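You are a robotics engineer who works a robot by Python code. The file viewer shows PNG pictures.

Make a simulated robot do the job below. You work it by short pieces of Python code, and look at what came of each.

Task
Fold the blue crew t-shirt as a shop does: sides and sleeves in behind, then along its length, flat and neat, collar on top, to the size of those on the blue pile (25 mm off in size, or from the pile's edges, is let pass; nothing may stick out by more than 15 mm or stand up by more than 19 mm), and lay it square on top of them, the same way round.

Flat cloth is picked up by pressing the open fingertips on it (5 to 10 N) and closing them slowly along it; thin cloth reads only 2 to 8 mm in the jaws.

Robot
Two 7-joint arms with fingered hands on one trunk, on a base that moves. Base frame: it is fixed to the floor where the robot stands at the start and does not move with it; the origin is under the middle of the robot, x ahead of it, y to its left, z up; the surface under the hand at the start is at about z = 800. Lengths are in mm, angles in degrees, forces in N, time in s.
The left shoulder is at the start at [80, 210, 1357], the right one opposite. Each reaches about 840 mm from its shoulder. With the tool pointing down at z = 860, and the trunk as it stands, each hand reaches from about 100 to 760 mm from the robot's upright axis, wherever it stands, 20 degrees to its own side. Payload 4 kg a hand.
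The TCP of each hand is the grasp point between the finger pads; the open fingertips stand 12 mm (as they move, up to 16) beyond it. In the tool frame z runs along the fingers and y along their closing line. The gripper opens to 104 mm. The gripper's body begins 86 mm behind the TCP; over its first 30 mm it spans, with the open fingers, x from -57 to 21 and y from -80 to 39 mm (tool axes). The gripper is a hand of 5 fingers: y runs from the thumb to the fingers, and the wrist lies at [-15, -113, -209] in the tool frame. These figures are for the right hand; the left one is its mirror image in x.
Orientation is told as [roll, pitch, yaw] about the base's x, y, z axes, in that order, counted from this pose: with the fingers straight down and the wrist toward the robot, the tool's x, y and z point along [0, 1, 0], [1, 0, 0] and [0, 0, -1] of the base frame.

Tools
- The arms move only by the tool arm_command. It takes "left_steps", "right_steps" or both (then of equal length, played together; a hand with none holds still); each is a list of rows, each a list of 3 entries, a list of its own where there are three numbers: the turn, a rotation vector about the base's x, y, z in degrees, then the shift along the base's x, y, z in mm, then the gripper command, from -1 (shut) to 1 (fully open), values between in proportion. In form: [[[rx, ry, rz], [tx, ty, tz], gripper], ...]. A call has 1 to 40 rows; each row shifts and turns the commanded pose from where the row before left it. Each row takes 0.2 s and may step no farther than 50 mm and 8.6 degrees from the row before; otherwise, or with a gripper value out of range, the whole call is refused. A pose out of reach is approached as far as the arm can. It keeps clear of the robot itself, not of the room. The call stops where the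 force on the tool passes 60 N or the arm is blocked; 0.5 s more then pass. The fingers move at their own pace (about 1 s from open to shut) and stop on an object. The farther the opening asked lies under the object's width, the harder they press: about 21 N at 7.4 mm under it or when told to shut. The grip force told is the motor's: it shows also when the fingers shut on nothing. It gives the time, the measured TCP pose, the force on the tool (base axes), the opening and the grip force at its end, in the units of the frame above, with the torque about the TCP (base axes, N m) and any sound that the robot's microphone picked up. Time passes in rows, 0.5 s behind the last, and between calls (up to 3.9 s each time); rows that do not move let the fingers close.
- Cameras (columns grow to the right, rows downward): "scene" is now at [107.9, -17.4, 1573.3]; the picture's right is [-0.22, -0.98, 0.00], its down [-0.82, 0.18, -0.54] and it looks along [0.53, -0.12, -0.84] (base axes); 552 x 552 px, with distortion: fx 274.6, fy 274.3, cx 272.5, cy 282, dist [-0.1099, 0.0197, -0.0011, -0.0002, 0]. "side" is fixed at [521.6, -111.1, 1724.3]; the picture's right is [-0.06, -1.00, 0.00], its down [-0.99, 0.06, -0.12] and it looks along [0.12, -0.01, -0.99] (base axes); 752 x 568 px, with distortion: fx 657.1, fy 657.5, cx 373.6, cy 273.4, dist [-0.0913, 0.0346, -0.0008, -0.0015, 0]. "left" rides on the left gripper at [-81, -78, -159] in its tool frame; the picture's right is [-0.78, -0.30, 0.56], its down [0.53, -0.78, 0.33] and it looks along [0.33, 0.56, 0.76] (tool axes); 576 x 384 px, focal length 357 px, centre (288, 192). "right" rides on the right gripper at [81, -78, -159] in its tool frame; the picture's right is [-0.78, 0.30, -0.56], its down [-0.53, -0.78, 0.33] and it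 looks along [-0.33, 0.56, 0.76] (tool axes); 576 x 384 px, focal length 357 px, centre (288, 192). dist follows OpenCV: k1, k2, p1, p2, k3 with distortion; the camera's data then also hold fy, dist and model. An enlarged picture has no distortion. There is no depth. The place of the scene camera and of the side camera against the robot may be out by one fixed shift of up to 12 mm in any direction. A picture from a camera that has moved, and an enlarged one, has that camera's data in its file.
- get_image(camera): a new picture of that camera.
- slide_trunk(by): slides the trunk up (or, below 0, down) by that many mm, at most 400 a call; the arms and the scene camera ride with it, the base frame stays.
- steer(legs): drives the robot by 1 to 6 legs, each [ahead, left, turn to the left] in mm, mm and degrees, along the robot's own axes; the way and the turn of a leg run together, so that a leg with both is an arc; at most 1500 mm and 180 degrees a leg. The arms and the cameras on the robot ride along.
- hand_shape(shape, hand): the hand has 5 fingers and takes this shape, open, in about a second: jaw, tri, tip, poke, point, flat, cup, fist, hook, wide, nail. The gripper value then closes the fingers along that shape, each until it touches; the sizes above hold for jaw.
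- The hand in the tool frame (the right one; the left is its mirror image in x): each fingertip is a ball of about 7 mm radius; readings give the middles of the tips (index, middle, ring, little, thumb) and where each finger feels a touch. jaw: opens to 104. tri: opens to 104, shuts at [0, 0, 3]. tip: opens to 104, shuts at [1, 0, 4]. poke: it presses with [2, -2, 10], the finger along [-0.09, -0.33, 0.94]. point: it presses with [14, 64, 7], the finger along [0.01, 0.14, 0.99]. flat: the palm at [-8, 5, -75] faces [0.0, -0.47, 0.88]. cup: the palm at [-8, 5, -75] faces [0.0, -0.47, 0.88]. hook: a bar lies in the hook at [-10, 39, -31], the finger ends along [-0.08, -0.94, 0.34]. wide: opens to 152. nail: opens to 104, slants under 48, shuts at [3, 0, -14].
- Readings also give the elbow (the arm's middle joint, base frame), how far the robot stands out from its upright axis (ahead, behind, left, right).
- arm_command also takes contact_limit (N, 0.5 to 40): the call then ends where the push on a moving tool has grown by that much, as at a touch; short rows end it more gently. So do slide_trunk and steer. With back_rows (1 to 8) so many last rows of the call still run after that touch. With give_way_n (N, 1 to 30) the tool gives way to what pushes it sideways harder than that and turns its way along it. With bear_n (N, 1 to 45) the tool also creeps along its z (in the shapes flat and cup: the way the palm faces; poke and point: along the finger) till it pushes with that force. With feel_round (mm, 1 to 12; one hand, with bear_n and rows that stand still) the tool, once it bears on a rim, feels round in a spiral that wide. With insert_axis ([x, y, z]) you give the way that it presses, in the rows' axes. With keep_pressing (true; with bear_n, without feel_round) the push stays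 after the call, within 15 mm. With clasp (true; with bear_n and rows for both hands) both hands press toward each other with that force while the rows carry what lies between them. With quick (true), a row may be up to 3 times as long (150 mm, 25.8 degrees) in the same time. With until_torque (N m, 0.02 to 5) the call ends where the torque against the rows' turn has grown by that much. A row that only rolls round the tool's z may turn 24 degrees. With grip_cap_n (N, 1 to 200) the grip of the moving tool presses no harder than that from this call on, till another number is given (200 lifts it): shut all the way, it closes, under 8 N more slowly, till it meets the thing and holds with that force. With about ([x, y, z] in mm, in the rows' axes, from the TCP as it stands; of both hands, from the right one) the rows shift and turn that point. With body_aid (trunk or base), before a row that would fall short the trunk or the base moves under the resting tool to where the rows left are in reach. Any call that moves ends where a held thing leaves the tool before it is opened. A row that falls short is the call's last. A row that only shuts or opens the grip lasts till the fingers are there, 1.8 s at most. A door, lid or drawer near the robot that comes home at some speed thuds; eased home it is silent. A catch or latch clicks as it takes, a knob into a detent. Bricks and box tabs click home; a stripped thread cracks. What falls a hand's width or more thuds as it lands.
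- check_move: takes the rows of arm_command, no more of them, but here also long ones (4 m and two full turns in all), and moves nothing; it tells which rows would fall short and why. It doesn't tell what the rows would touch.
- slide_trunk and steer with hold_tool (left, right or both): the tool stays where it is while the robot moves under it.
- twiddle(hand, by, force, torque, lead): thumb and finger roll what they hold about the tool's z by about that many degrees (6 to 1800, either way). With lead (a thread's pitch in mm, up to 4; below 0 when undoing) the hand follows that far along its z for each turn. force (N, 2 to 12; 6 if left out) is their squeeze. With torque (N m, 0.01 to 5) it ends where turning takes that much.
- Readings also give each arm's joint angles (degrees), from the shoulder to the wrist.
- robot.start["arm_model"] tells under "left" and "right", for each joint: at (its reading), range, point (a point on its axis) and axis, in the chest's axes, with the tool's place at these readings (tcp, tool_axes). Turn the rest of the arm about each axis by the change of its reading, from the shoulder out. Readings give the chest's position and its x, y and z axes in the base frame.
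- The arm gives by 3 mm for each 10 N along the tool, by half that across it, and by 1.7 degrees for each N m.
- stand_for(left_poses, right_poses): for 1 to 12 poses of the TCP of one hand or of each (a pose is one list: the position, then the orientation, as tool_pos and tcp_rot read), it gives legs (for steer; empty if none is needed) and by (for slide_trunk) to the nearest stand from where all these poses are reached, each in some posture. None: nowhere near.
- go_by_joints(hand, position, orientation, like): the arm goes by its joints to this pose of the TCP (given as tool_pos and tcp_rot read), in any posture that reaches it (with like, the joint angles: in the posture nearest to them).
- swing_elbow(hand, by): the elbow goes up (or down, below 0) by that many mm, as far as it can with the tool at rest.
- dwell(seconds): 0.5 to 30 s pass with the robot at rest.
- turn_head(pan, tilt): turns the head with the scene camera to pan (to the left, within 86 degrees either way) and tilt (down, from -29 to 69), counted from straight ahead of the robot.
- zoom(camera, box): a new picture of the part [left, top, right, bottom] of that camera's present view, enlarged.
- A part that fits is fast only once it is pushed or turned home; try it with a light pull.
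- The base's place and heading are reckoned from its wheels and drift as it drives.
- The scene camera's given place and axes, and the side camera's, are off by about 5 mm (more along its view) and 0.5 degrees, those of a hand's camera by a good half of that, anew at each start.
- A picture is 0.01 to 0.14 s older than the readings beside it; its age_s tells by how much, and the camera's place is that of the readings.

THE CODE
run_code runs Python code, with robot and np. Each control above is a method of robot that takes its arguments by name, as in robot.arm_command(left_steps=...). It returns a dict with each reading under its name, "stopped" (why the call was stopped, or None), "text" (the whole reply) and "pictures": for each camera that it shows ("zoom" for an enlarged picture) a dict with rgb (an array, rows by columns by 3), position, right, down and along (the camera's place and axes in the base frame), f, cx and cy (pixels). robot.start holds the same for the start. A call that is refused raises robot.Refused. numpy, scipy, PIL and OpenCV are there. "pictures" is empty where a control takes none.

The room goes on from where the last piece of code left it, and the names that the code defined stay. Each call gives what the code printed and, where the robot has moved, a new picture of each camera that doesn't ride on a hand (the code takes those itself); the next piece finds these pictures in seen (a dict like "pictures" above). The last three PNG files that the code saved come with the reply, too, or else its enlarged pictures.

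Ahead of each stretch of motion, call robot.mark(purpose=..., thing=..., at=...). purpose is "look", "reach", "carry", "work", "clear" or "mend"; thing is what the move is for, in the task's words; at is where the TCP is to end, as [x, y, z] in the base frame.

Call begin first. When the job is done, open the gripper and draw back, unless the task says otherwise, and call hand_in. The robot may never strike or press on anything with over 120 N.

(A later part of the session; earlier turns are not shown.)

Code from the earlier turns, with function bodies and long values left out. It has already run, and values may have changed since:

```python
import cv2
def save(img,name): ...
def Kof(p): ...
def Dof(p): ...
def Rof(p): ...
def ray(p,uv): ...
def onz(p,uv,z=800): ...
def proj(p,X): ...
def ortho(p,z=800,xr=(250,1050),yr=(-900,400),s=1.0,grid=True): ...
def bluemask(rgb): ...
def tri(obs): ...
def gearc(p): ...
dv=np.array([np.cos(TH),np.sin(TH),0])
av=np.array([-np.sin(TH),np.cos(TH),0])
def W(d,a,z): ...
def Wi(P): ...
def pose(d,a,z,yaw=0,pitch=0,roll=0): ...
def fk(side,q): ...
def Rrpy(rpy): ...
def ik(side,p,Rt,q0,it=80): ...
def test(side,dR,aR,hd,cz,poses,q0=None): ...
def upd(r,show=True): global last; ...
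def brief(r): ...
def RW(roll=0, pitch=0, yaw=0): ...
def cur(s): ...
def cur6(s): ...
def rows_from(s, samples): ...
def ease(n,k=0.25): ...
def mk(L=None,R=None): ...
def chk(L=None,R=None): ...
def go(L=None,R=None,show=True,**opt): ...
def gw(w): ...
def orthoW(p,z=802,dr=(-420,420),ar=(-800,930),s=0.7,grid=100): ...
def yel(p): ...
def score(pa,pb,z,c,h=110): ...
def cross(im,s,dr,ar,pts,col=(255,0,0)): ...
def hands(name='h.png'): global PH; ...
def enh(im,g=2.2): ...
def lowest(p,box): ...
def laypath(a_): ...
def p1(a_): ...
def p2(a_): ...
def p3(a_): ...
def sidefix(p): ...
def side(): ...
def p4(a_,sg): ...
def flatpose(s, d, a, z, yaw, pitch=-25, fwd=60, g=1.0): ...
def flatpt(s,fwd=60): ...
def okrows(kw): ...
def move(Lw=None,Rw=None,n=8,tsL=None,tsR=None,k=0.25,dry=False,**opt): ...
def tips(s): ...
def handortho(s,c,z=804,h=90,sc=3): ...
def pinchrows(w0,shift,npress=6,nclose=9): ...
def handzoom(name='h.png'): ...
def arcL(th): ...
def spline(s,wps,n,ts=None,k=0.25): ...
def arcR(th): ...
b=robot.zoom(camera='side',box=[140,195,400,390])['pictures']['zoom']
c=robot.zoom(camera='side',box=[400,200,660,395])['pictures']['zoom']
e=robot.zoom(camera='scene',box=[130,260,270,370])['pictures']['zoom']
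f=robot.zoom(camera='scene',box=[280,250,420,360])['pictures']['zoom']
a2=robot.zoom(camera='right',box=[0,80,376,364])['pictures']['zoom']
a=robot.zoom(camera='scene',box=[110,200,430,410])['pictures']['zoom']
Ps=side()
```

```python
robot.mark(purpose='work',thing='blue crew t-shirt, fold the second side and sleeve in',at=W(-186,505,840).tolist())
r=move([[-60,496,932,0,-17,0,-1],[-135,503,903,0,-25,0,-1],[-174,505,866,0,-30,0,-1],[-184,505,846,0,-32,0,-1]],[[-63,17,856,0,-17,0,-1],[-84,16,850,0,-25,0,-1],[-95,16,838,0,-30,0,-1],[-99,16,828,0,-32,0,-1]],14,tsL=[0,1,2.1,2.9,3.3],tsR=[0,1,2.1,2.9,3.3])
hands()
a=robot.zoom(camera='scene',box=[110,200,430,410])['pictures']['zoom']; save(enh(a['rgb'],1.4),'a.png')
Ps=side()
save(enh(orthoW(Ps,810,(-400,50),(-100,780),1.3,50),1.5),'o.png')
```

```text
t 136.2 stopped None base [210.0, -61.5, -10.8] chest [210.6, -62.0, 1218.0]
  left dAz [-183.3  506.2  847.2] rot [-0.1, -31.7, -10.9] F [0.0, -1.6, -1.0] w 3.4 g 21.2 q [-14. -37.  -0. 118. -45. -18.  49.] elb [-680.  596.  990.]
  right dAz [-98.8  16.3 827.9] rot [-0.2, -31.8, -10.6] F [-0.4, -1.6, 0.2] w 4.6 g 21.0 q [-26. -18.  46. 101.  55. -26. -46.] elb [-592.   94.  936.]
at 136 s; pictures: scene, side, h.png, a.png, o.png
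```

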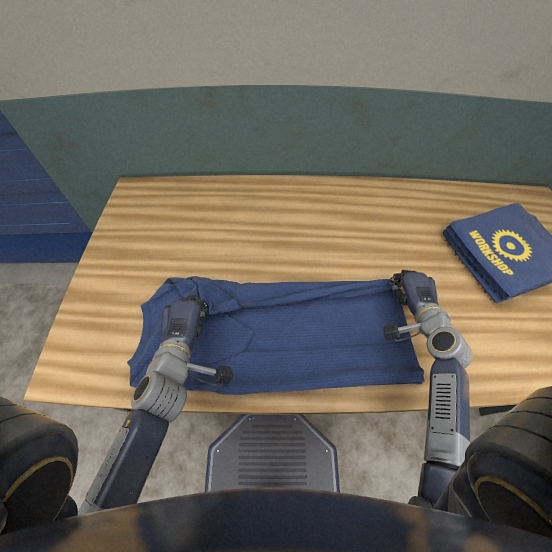

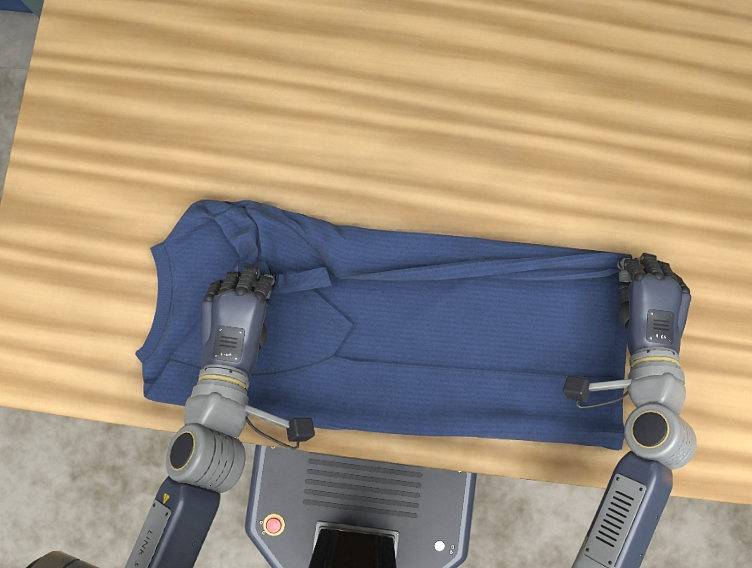

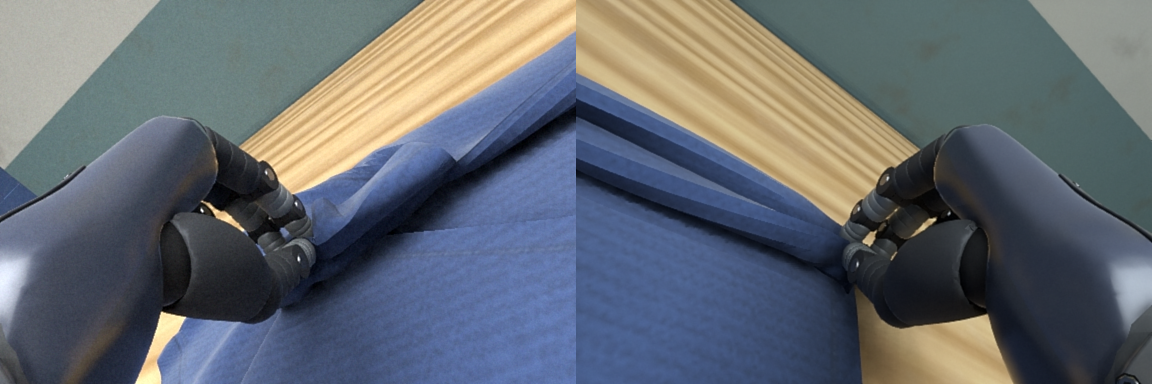

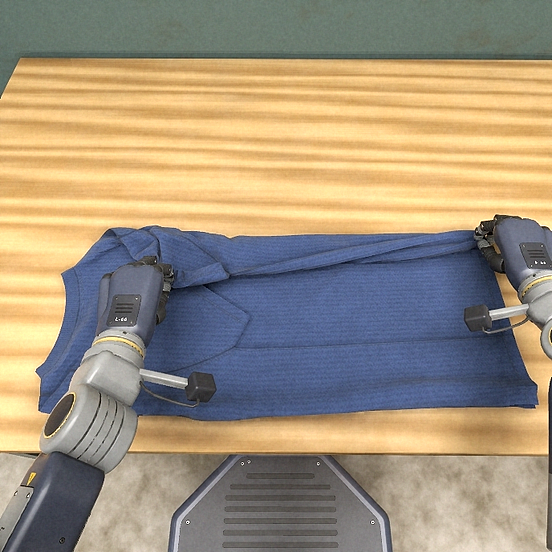

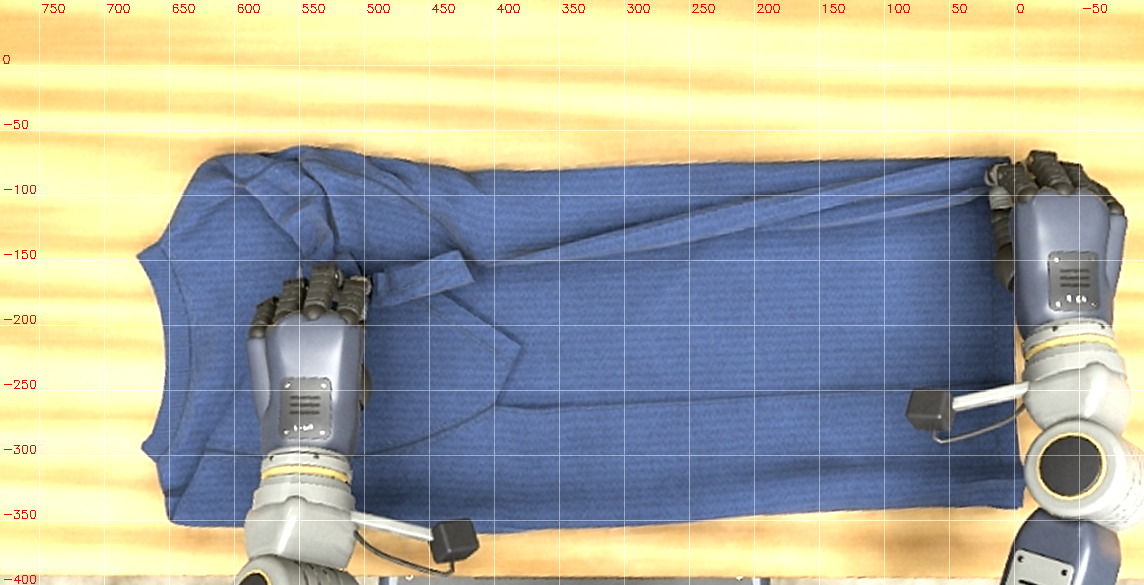

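```python
robot.mark(purpose='work',thing='blue crew t-shirt, comb the hem corner flat',at=W(-185,20,850).tolist())
g=gw(24)
Rs=np.array([[-99,16,828,0,-31,0,gw(12)],[-100,16,828,0,-28,0,g],[-104,17,827,0,-23,0,g],[-113,18,826,0,-17,0,g],[-126,19,825,0,-11,0,g],[-141,20,825,0,-7,0,g],[-156,20,825,0,-5,0,g],[-170,20,828,0,-5,0,g],[-182,18,838,0,-5,0,g],[-189,14,855,0,-5,0,g],[-192,10,872,0,-5,0,g]])
t=robot.check_move(**mk(None,Rs))['text']; print(t[:100])
if t.startswith('every'): r=go(None,Rs)
hands()
a=robot.zoom(camera='scene',box=[110,200,430,410])['pictures']['zoom']; save(enh(a['rgb'],1.4),'a.png')
Ps=side()
save(enh(orthoW(Ps,810,(-400,50),(-100,780),1.3,50),1.5),'o.png')
```

```text
every row is in reach
right fingertips at the last pose, as now bent (base frame): [[533.0, -449.0, 
t 139.0 stopped None base [210.0, -61.5, -10.8] chest [210.6, -62.0, 1217.9]
  left dAz [-183.8  505.9  847. ] rot [-0.2, -31.7, -10.9] F [-1.7, -0.3, -1.7] w 3.4 g 20.8 q [-14. -37.  -0. 118. -45. -18.  49.] elb [-681.  595.  990.]
  right dAz [-191.8    9.7  871.5] rot [-0.1, -5.5, -10.8] F [-0.4, 0.9, 0.0] w 23.3 g 0.0 q [-20. -10.  53. 122.  29. -77. -27.] elb [-558.  121.  924.]
at 139 s; pictures: scene, side, h.png, a.png, o.png
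```

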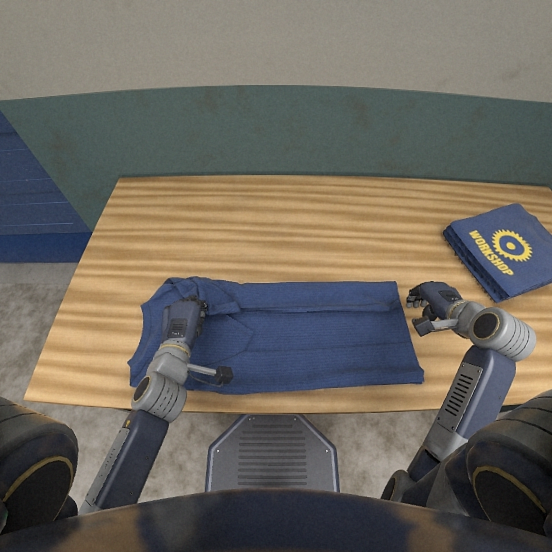

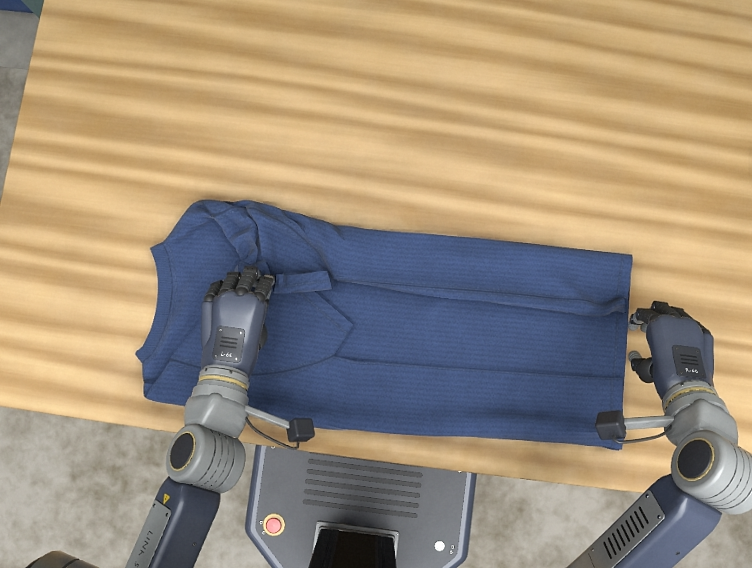

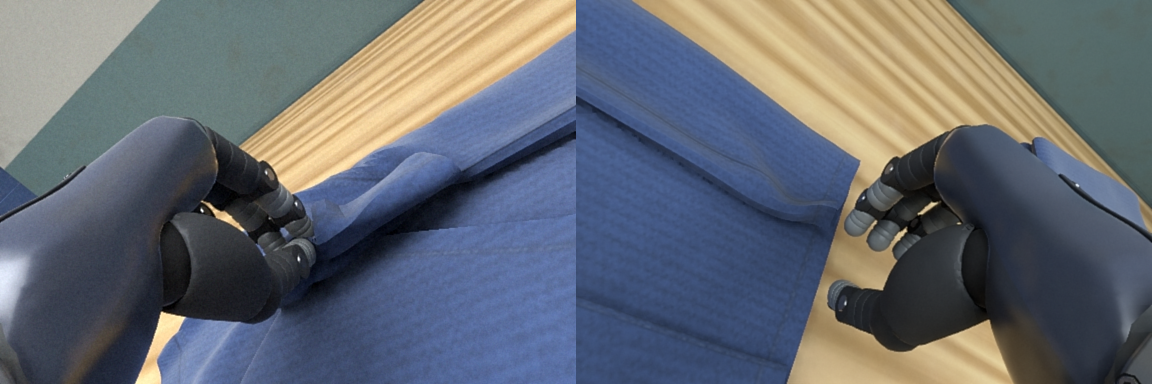

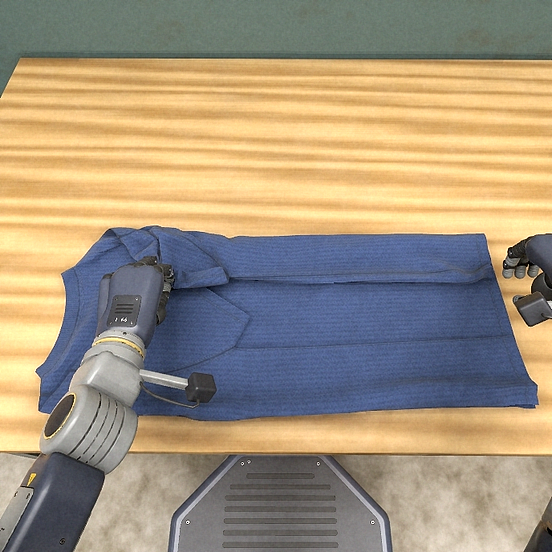

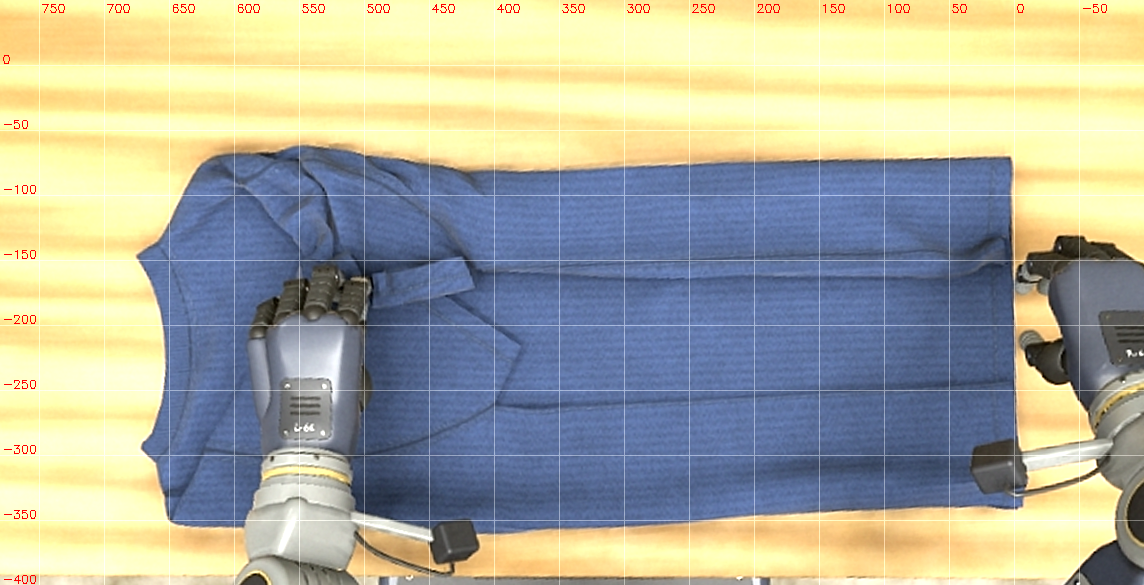

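```python
robot.mark(purpose='work',thing='blue crew t-shirt, draw the second sleeve flat',at=W(-222,488,838).tolist())
r=move([[-205,497,845,0,-32,0,-1],[-221,488,838,0,-32,0,-1]],None,7)
hands()
a=robot.zoom(camera='scene',box=[120,250,280,410])['pictures']['zoom']
b=robot.zoom(camera='side',box=[120,180,390,410])['pictures']['zoom']
save(enh(np.hstack([a['rgb'],b['rgb'][:552]]),1.6),'a.png')
Ps=side()
save(enh(orthoW(Ps,810,(-400,50),(-100,780),1.3,50),1.5),'o.png')
```

```text
t 140.7 stopped None base [210.0, -61.5, -10.8] chest [210.4, -62.3, 1217.9]
  left dAz [-220.6  487.6  838.8] rot [-0.1, -32.2, -10.3] F [-0.8, -0.5, -0.9] w 3.4 g 21.3 q [  8. -47. -13. 118. -63.  -5.  54.] elb [-720.  521. 1026.]
  right dAz [-191.9    9.5  871. ] rot [-0.1, -5.4, -10.8] F [-0.3, 0.6, 0.2] w 23.3 g 0.0 q [-20. -10.  53. 121.  29. -77. -27.] elb [-557.  121.  924.]
at 141 s; pictures: scene, side, h.png, a.png, o.png
```

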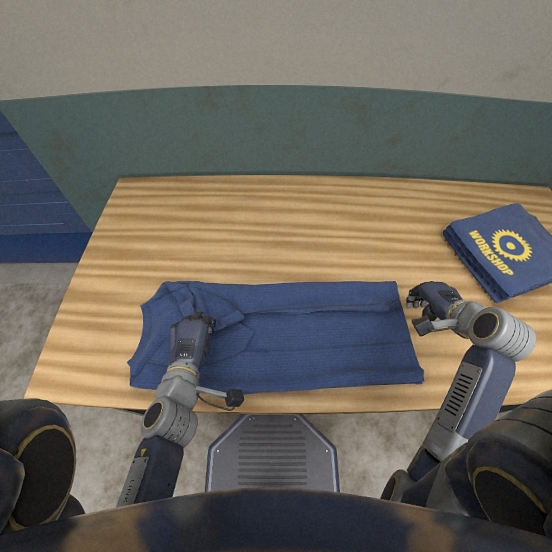

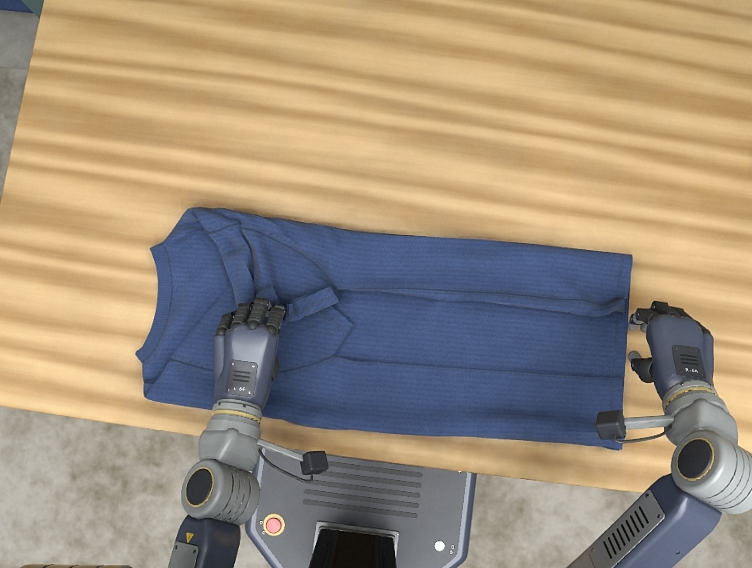

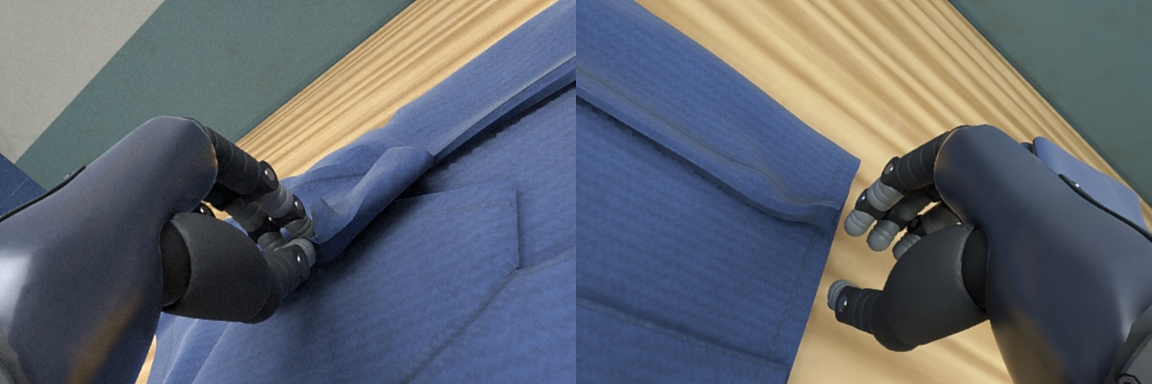

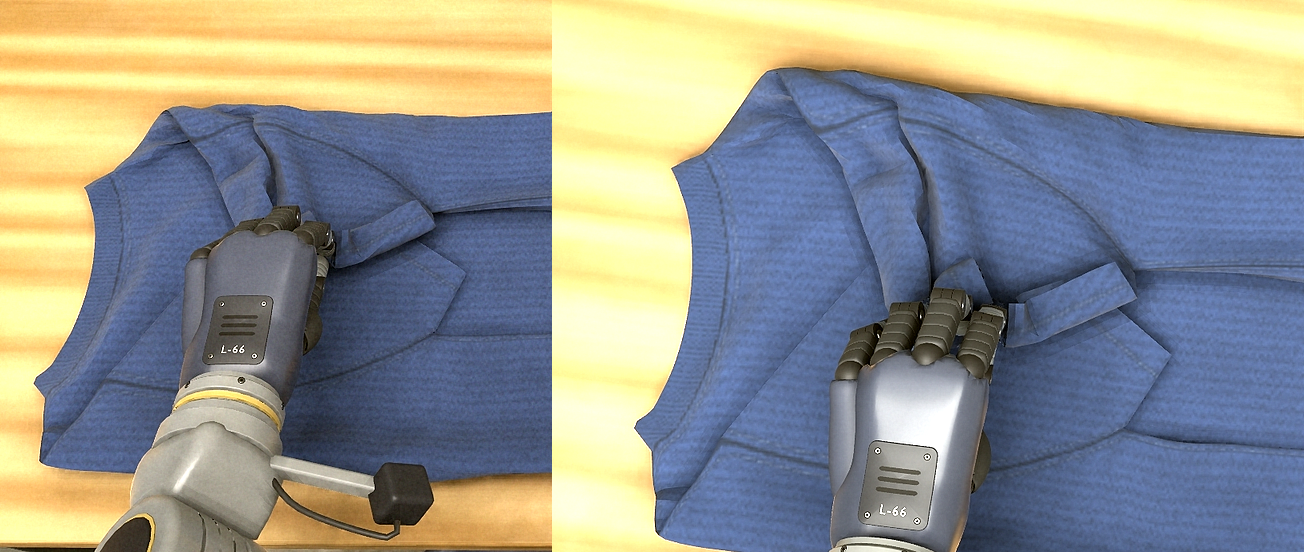

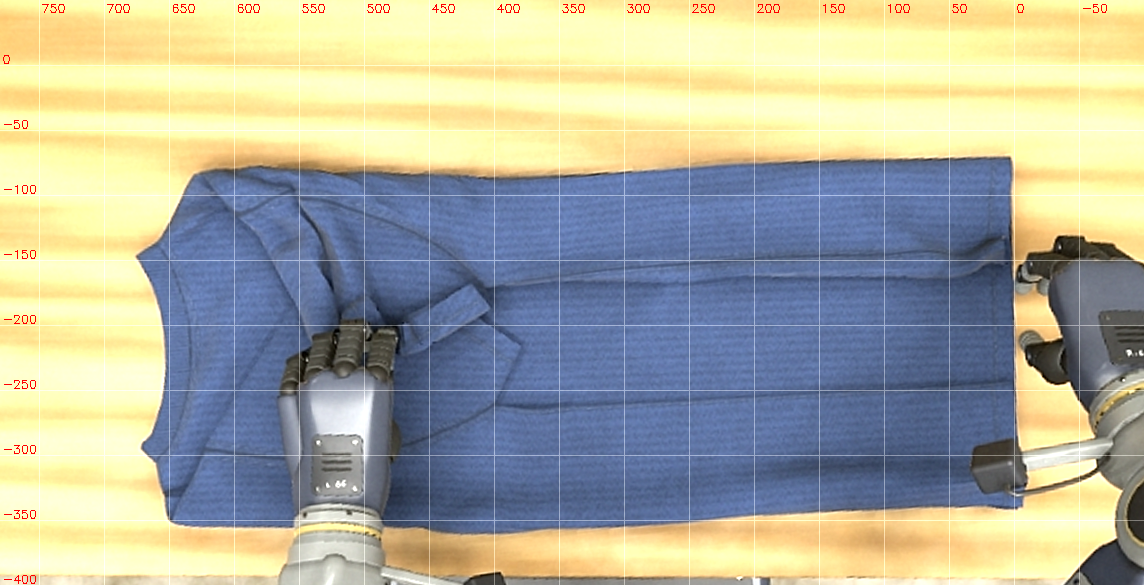

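```python
robot.mark(purpose='work',thing='blue crew t-shirt, comb the second sleeve flat',at=W(-312,495,875).tolist())
g=gw(24)
Ls=np.array([[-221,488,836,0,-31,0,gw(12)],[-222,488,834,0,-28,0,g],[-226,488,832,0,-23,0,g],[-235,487,830,0,-17,0,g],[-248,486,829,0,-11,0,g],[-263,485,829,0,-7,0,g],[-278,485,829,0,-4,0,g],[-292,485,831,0,-3,0,g],[-304,487,841,0,-3,0,g],[-311,495,860,0,-3,0,g],[-312,510,880,0,-3,0,g]])
t=robot.check_move(**mk(Ls,None))['text']; print(t[:400])
if t.startswith('every'): r=go(Ls,None)
hands()
a=robot.zoom(camera='scene',box=[120,250,280,410])['pictures']['zoom']
b=robot.zoom(camera='side',box=[120,180,390,410])['pictures']['zoom']
save(enh(np.hstack([a['rgb'],b['rgb'][:552]]),1.6),'a.png')
Ps=side()
save(enh(orthoW(Ps,810,(-400,50),(-100,780),1.3,50),1.5),'o.png')
```

```text
every row is in reach
left fingertips at the last pose, as now bent (base frame): [[505.0, 50.0, 875.0], [505.0, 69.0, 877.0], [504.0, 85.0, 879.0], [508.0, 99.0, 892.0], [494.0, 56.0, 879.0]]
t 143.6 stopped None base [210.0, -61.5, -10.8] chest [210.4, -62.0, 1218.6]
  left dAz [-312.4  509.6  879.8] rot [-0.1, -3.2, -10.8] F [0.3, -1.5, -0.6] w 25.2 g 0.0 q [-26. -49.   1. 144. -18. -59.  30.] elb [-706.  653. 1038.]
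  right dAz [-192.3   10.4  871.8] rot [-0.1, -5.4, -10.8] F [0.4, 0.9, 0.4] w 23.3 g 0.1 q [-20. -11.  53. 122.  29. -77. -27.] elb [-558.  120.  925.]
at 144 s; pictures: scene, side, h.png, a.png, o.png
```

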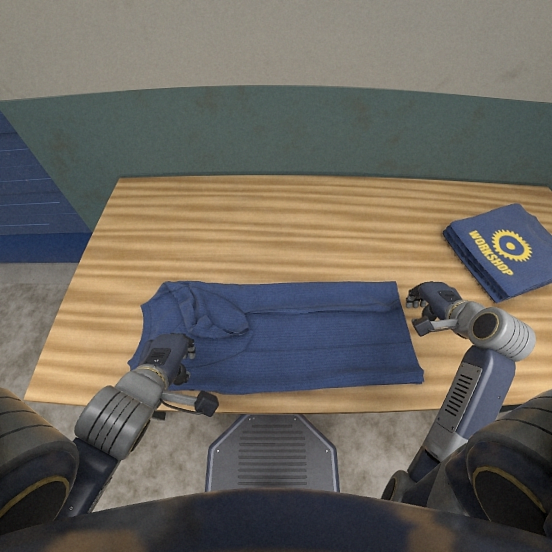

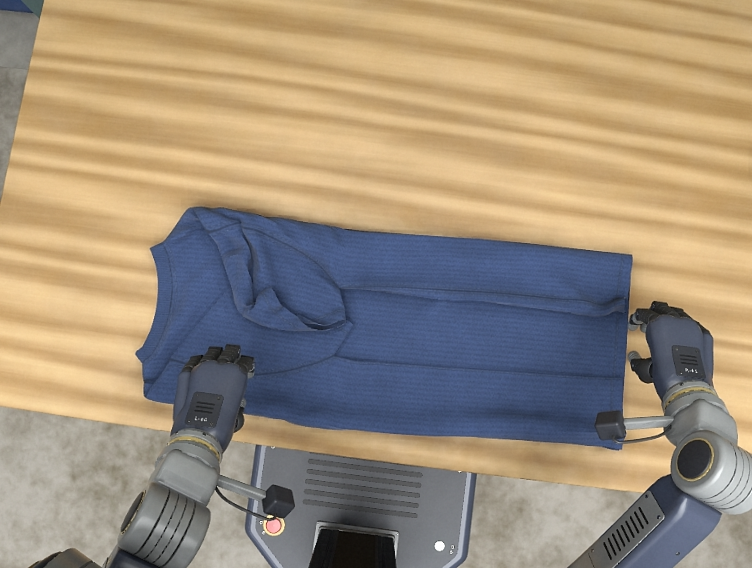

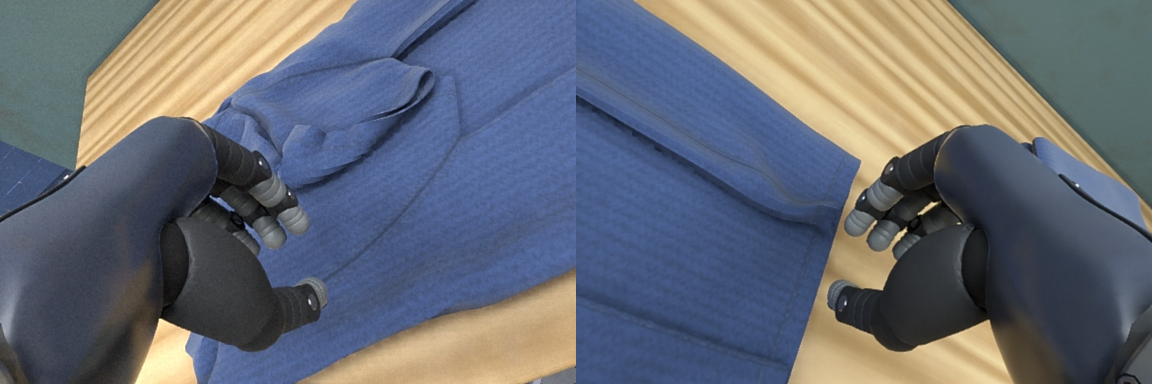

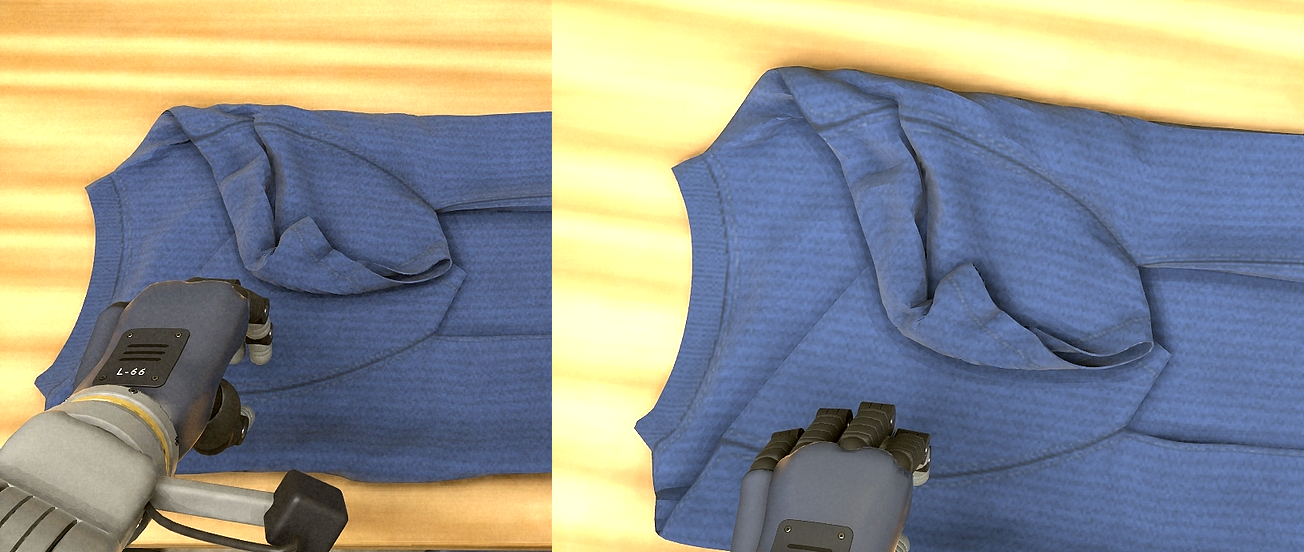

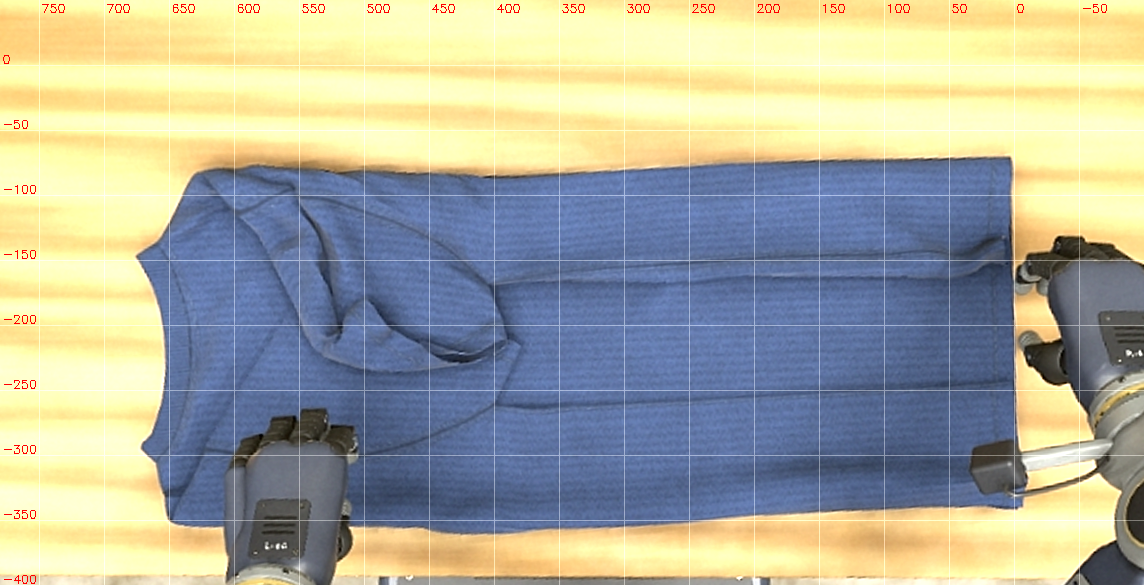

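```python
lz=robot.zoom(camera='left',box=[200,30,470,210])['pictures']['zoom']
sz=sidefix(robot.zoom(camera='side',box=[180,195,380,345])['pictures']['zoom'])
cz=robot.zoom(camera='scene',box=[155,265,255,365])['pictures']['zoom']
save(cv2.resize(enh(lz['rgb'],1.5).astype(np.uint8),None,fx=2,fy=2,interpolation=cv2.INTER_CUBIC),'h.png')
save(enh(np.hstack([cz['rgb'],sz['rgb'][:552]]),1.8),'a.png')
```

```text
at 144 s; pictures: h.png, a.png
```

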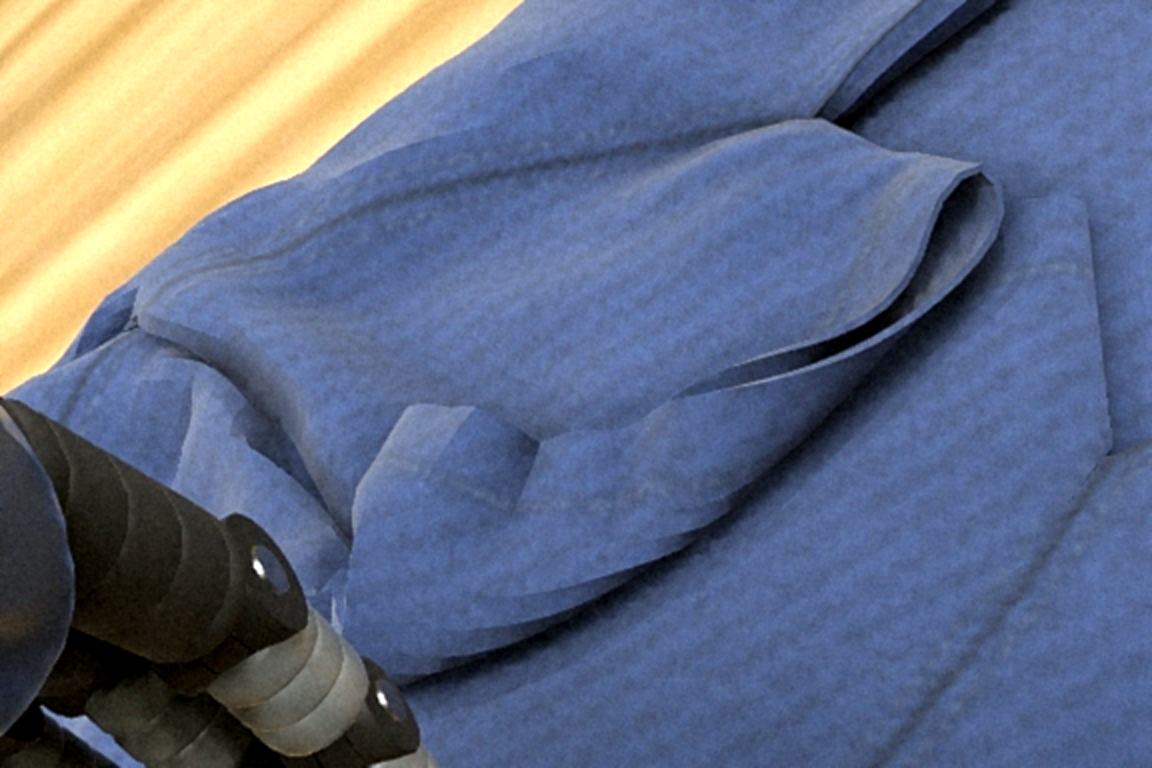

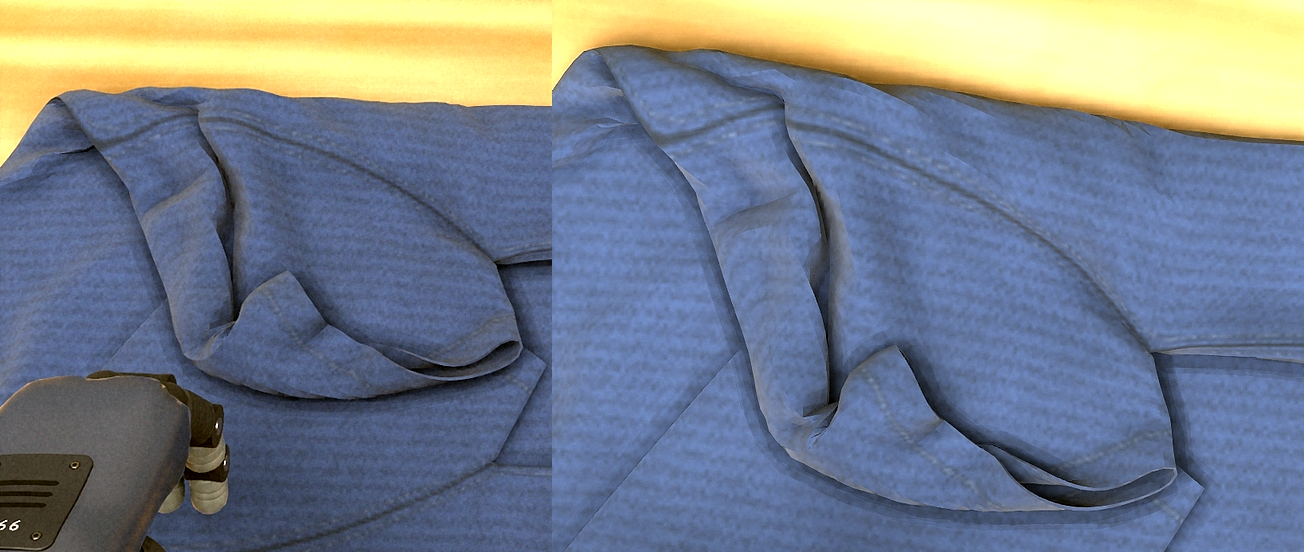

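```python
def T3(name,l,s_,c_):
    obs=[(lz,(l[0]/2,l[1]/2)),(sz,(s_[0]-552,s_[1])),(cz,c_)]
    print(name,Wi(tri(obs))[0],Wi(tri(obs[:2]))[0],Wi(tri([obs[0],obs[2]]))[0])
T3('tip',(472,407),(897,345),(290,270))
T3('cuff kink',(540,442),(943,420),(328,324))
T3('cuff corner',(980,168),(1173,468),(519,342))
T3('pit',(822,118),(1150,352),(496,264))
T3('1st sleeve corner',(1085,198),(1203,487),(545,365))
T3('pleat top',(135,320),(783,100),(198,112))
```

```text
tip [-179.3  493.4  823.6] [-179.2  490.6  821.6] [-177.8  492.8  821.8]
cuff kink [-205.7  475.6  829.1] [-205.   474.5  828.6] [-208.1  475.6  832.2]
cuff corner [-213.   390.8  827.8] [-211.7  389.5  827. ] [-218.   391.6  834.7]
pit [-171.6  404.1  819.5] [-170.6  402.9  818.9] [-176.3  404.   825. ]
1st sleeve corner [-217.9  379.7  812.6] [-216.7  378.2  811.3] [-223.3  380.7  820.5]
pleat top [-97.8 549.6 832.8] [-97.1 548.4 832.7] [-99.7 549.7 834.5]
at 144 s; pictures: none, as the robot has not moved
```

```python
robot.mark(purpose='mend',thing='blue crew t-shirt, stroke the doubled sleeve tip flat',at=W(-310,508,828).tolist())
g=gw(24)
r=move([[-240,497,874,0,4,0,g],[-192,488,856,0,10,0,g],[-188,487,832,0,10,0,g]],None,10)
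lz=robot.zoom(camera='left',box=[170,130,470,330])['pictures']['zoom']; save(enh(lz['rgb'],1.5),'b.png')
print(tips('left'))
r=move([[-215,490,830,0,10,0,g],[-255,497,829,0,10,0,g],[-305,508,828,0,10,0,g],[-322,514,842,0,8,0,g],[-322,525,872,0,4,0,g]],None,14)
hands()
a=robot.zoom(camera='scene',box=[120,250,280,410])['pictures']['zoom']
b=robot.zoom(camera='side',box=[120,180,390,410])['pictures']['zoom']
save(enh(np.hstack([a['rgb'],b['rgb'][:552]]),1.6),'a.png')
```

```text
t 146.0 stopped None base [210.0, -61.5, -10.8] chest [210.8, -62.1, 1218.6]
  left dAz [-187.5  487.5  831.5] rot [0.0, 10.2, -10.9] F [-0.6, -1.4, -0.3] w 25.2 g 0.1 q [-25.  -3.  13. 116.  -5. -87.  11.] elb [-524.  559.  919.]
  right dAz [-191.9   10.2  871.6] rot [-0.1, -5.4, -10.8] F [0.0, 0.6, 0.4] w 23.3 g 0.2 q [-20. -11.  53. 122.  29. -77. -27.] elb [-558.  120.  925.]
[[-170.4  481.4  823.9]
 [-168.8  498.8  824.9]
 [-167.9  514.3  827.7]
 [-163.9  530.7  839.7]
 [-207.5  487.8  832.3]]
t 149.3 stopped None base [210.0, -61.5, -10.8] chest [210.5, -61.9, 1218.7]
  left dAz [-322.5  524.6  872.4] rot [0.1, 4.1, -10.4] F [-0.4, -1.3, -0.5] w 25.2 g 0.1 q [-26. -45.   9. 144.  -6. -68.  22.] elb [-695.  645. 1020.]
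  right dAz [-192.2   10.4  871.8] rot [-0.1, -5.4, -10.8] F [0.6, 0.6, 0.7] w 23.3 g 0.0 q [-20. -11.  53. 122.  29. -77. -27.] elb [-558.  120.  925.]
at 149 s; pictures: scene, side, b.png, h.png, a.png
```

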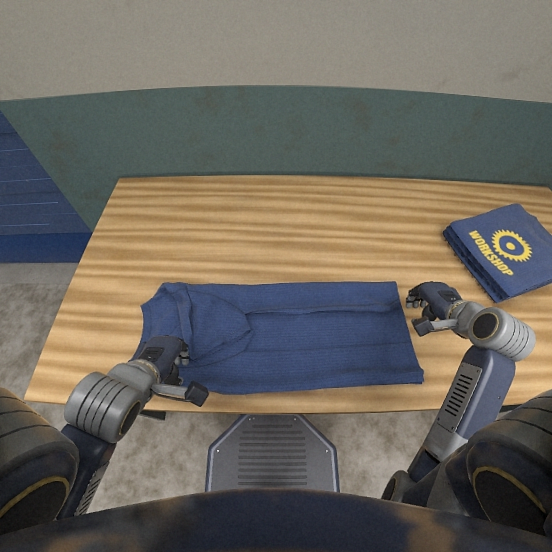

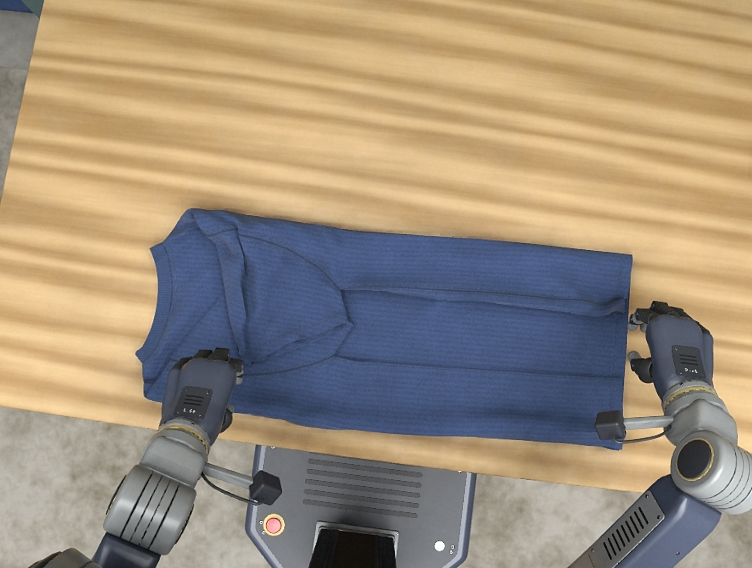

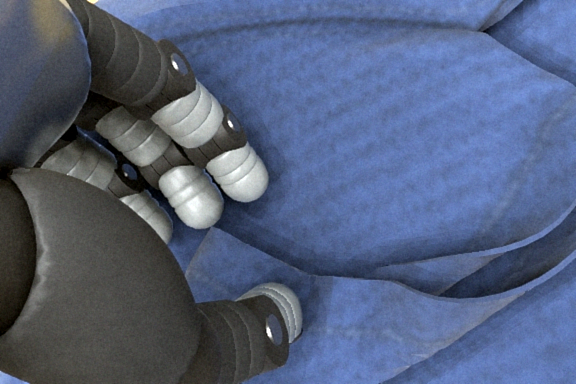

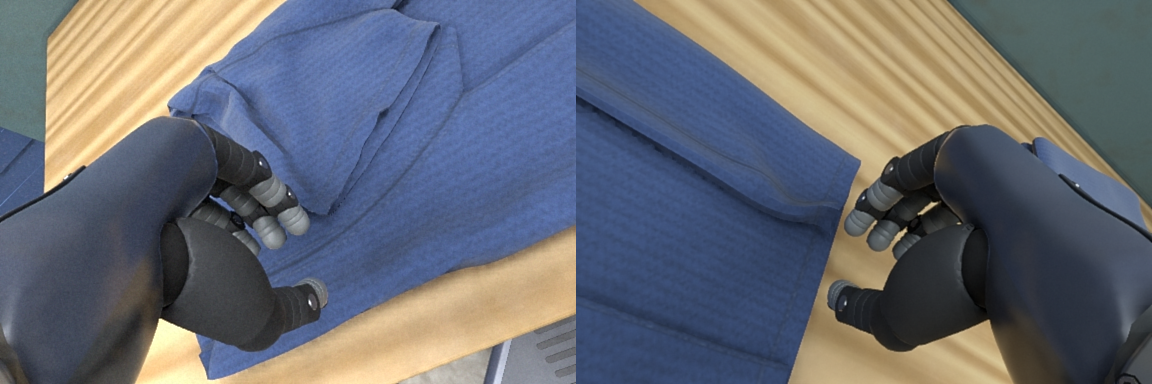

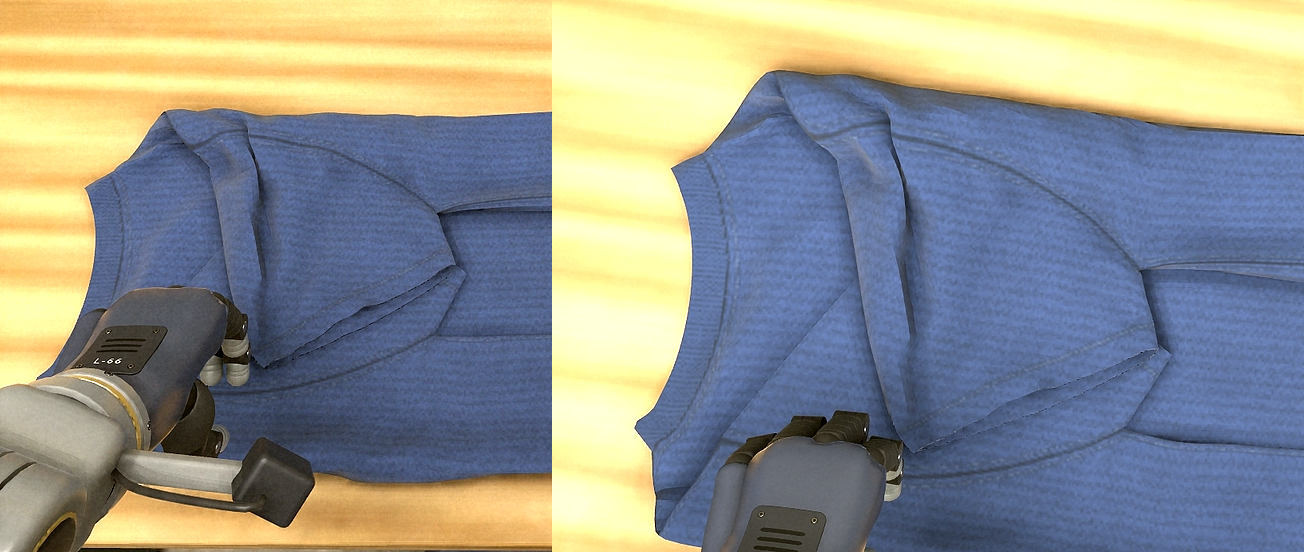

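```python
def zoomW(cam,dr,ar,z=815,pad=6):
    p=robot.get_image(camera=cam)['pictures'][cam]
    if cam=='side': p=sidefix(p)
    uv=proj(p,[W(d,a,zz) for d in dr for a in ar for zz in (z-15,z+30)])
    H,Wd=p['rgb'].shape[:2]
    box=[max(0,uv[:,0].min()-pad),max(0,uv[:,1].min()-pad),min(Wd,uv[:,0].max()+pad),min(H,uv[:,1].max()+pad)]
    q=robot.zoom(camera=cam,box=[int(round(x)) for x in box])['pictures']['zoom']
    return sidefix(q) if cam=='side' else q
def hp(im,s):
    g=np.log(im.astype(np.float32).sum(2)+10)
    return cv2.GaussianBlur(g,(0,0),0.5*s)-cv2.GaussianBlur(g,(0,0),3*s)
def sweep(pa,pb,dr,ar,zs,s=2,win=7):
    sc=[]
    for z in zs:
        A=hp(orthoW(pa,z,dr,ar,s,0),s);B=hp(orthoW(pb,z,dr,ar,s,0),s)
        A=np.clip(A,-0.06,0.06);B=np.clip(B,-0.06,0.06)
        G=lambda x:cv2.GaussianBlur(x,(0,0),win*s)
        sc.append(G(A*B)/np.sqrt(G(A*A)*G(B*B)+1e-12))
    sc=np.array(sc); return np.array(zs)[sc.argmax(0)],sc.max(0)
def hmapimg(Z,Q,base,dr,ar,s,z0=800,z1=840,step=25,qmin=0.25):
    col=cv2.applyColorMap(np.clip((Z-z0)/(z1-z0)*255,0,255).astype(np.uint8),cv2.COLORMAP_JET)[...,::-1]
    im=(0.6*col+0.4*base).astype(np.uint8); im[Q<qmin]=base[Q<qmin]; im=np.ascontiguousarray(im)
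    for r_ in range(int(step*s/2),Z.shape[0],int(step*s)):
        for c_ in range(int(step*s/2),Z.shape[1],int(step*s)):
            if Q[r_,c_]>qmin: cv2.putText(im,'%d'%(Z[r_,c_]-z0),(c_-8,r_+4),0,0.42,(255,255,255),1,cv2.LINE_AA)
    return im
# align the two cameras on the table top and flat cloth first
dr=(-330,-50);ar=(380,700)
pa=zoomW('side',dr,ar);pb=zoomW('scene',dr,ar)
def shift_between(pa,pb,z,c,h=30,s=2,m=8):
    A=hp(orthoW(pa,z,(c[0]-h-m,c[0]+h+m),(c[1]-h-m,c[1]+h+m),s,0),s);B=hp(orthoW(pb,z,(c[0]-h,c[0]+h),(c[1]-h,c[1]+h),s,0),s)
    res=cv2.matchTemplate(A,B,cv2.TM_CCOEFF_NORMED);_,q,_,l=cv2.minMaxLoc(res)
    return round(q,2),-(l[1]/s-m),-(l[0]/s-m)
for c_ in [(-170,620),(-200,460),(-140,420),(-280,420),(-150,670)]: print(c_,shift_between(pa,pb,808,c_,22))
save(np.hstack([orthoW(pa,810,dr,ar,1.8,0),orthoW(pb,810,dr,ar,1.8,0)]),'o.png')
```

```text
(-170, 620) (0.71, -0.0, -6.0)
(-200, 460) (0.78, -2.5, -5.0)
(-140, 420) (0.52, -4.0, -4.5)
(-280, 420) (0.86, 0.5, -4.5)
(-150, 670) (0.81, -1.5, -7.0)
at 149 s; pictures: o.png
```

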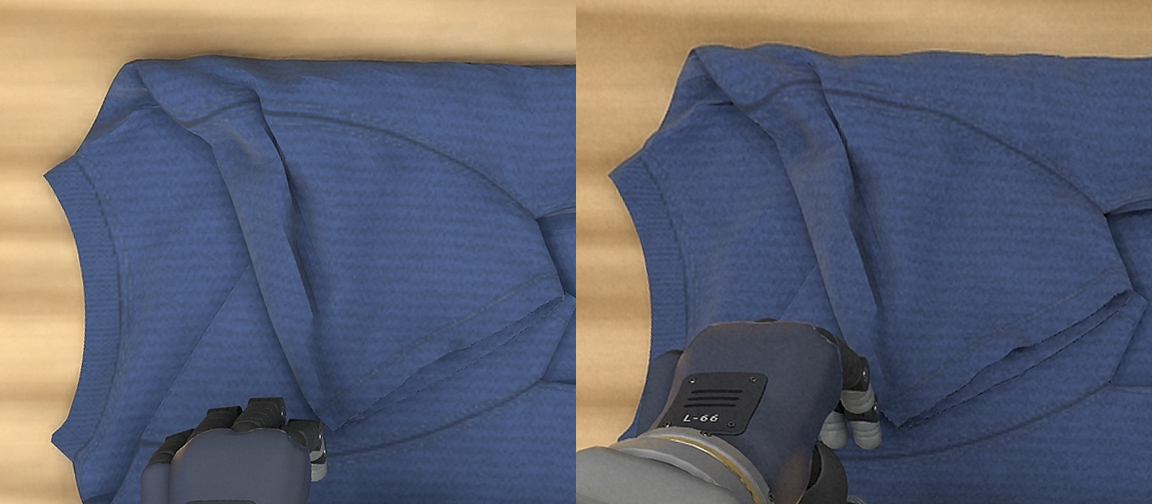

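```python
SOFF=4*dv+4*av+np.array([0,0,-13.])
def lp(im,s):
    g=np.log(im.astype(np.float32).sum(2)+10); return cv2.GaussianBlur(g,(0,0),1.0*s)-cv2.GaussianBlur(g,(0,0),8*s)
def dshift(pa,pb,z,c,hd=45,ha=60,s=2,m=10):
    A=lp(orthoW(pa,z,(c[0]-hd-m,c[0]+hd+m),(c[1]-ha,c[1]+ha),s,0),s);B=lp(orthoW(pb,z,(c[0]-hd,c[0]+hd),(c[1]-ha,c[1]+ha),s,0),s)
    res=cv2.matchTemplate(A,B,cv2.TM_CCOEFF_NORMED)[:,0]; i=res.argmax(); return round(float(res[i]),2),-(i/s-m)
Pc=robot.get_image(camera='scene')['pictures']['scene'];Ps=side()
for c_ in [(0,600),(0,350),(0,100),(120,600),(120,350),(120,100),(-200,770),(-100,770)]: print(c_,dshift(Ps,Pc,801,c_))
def hm(dr,ar,z1=845,name='o.png',s=2):
    pa=zoomW('side',dr,ar);pb=zoomW('scene',dr,ar)
    Z,Q=sweep(pa,pb,dr,ar,np.arange(796,z1+10,1.0),s,5)
    return hmapimg(Z,Q,orthoW(pa,815,dr,ar,s,0),dr,ar,s,800,z1,20)
save(np.hstack([hm((-380,-50),(400,700)),hm((-380,-50),(100,400))]),'o.png')
```

```text
(0, 600) (0.94, np.float64(-3.0))
(0, 350) (0.92, np.float64(-2.5))
(0, 100) (0.95, np.float64(-2.0))
(120, 600) (0.95, np.float64(-5.5))
(120, 350) (0.95, np.float64(-5.0))
(120, 100) (0.95, np.float64(-3.5))
(-200, 770) (0.95, np.float64(-1.0))
(-100, 770) (0.78, np.float64(-2.5))
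at 149 s; pictures: o.png
```

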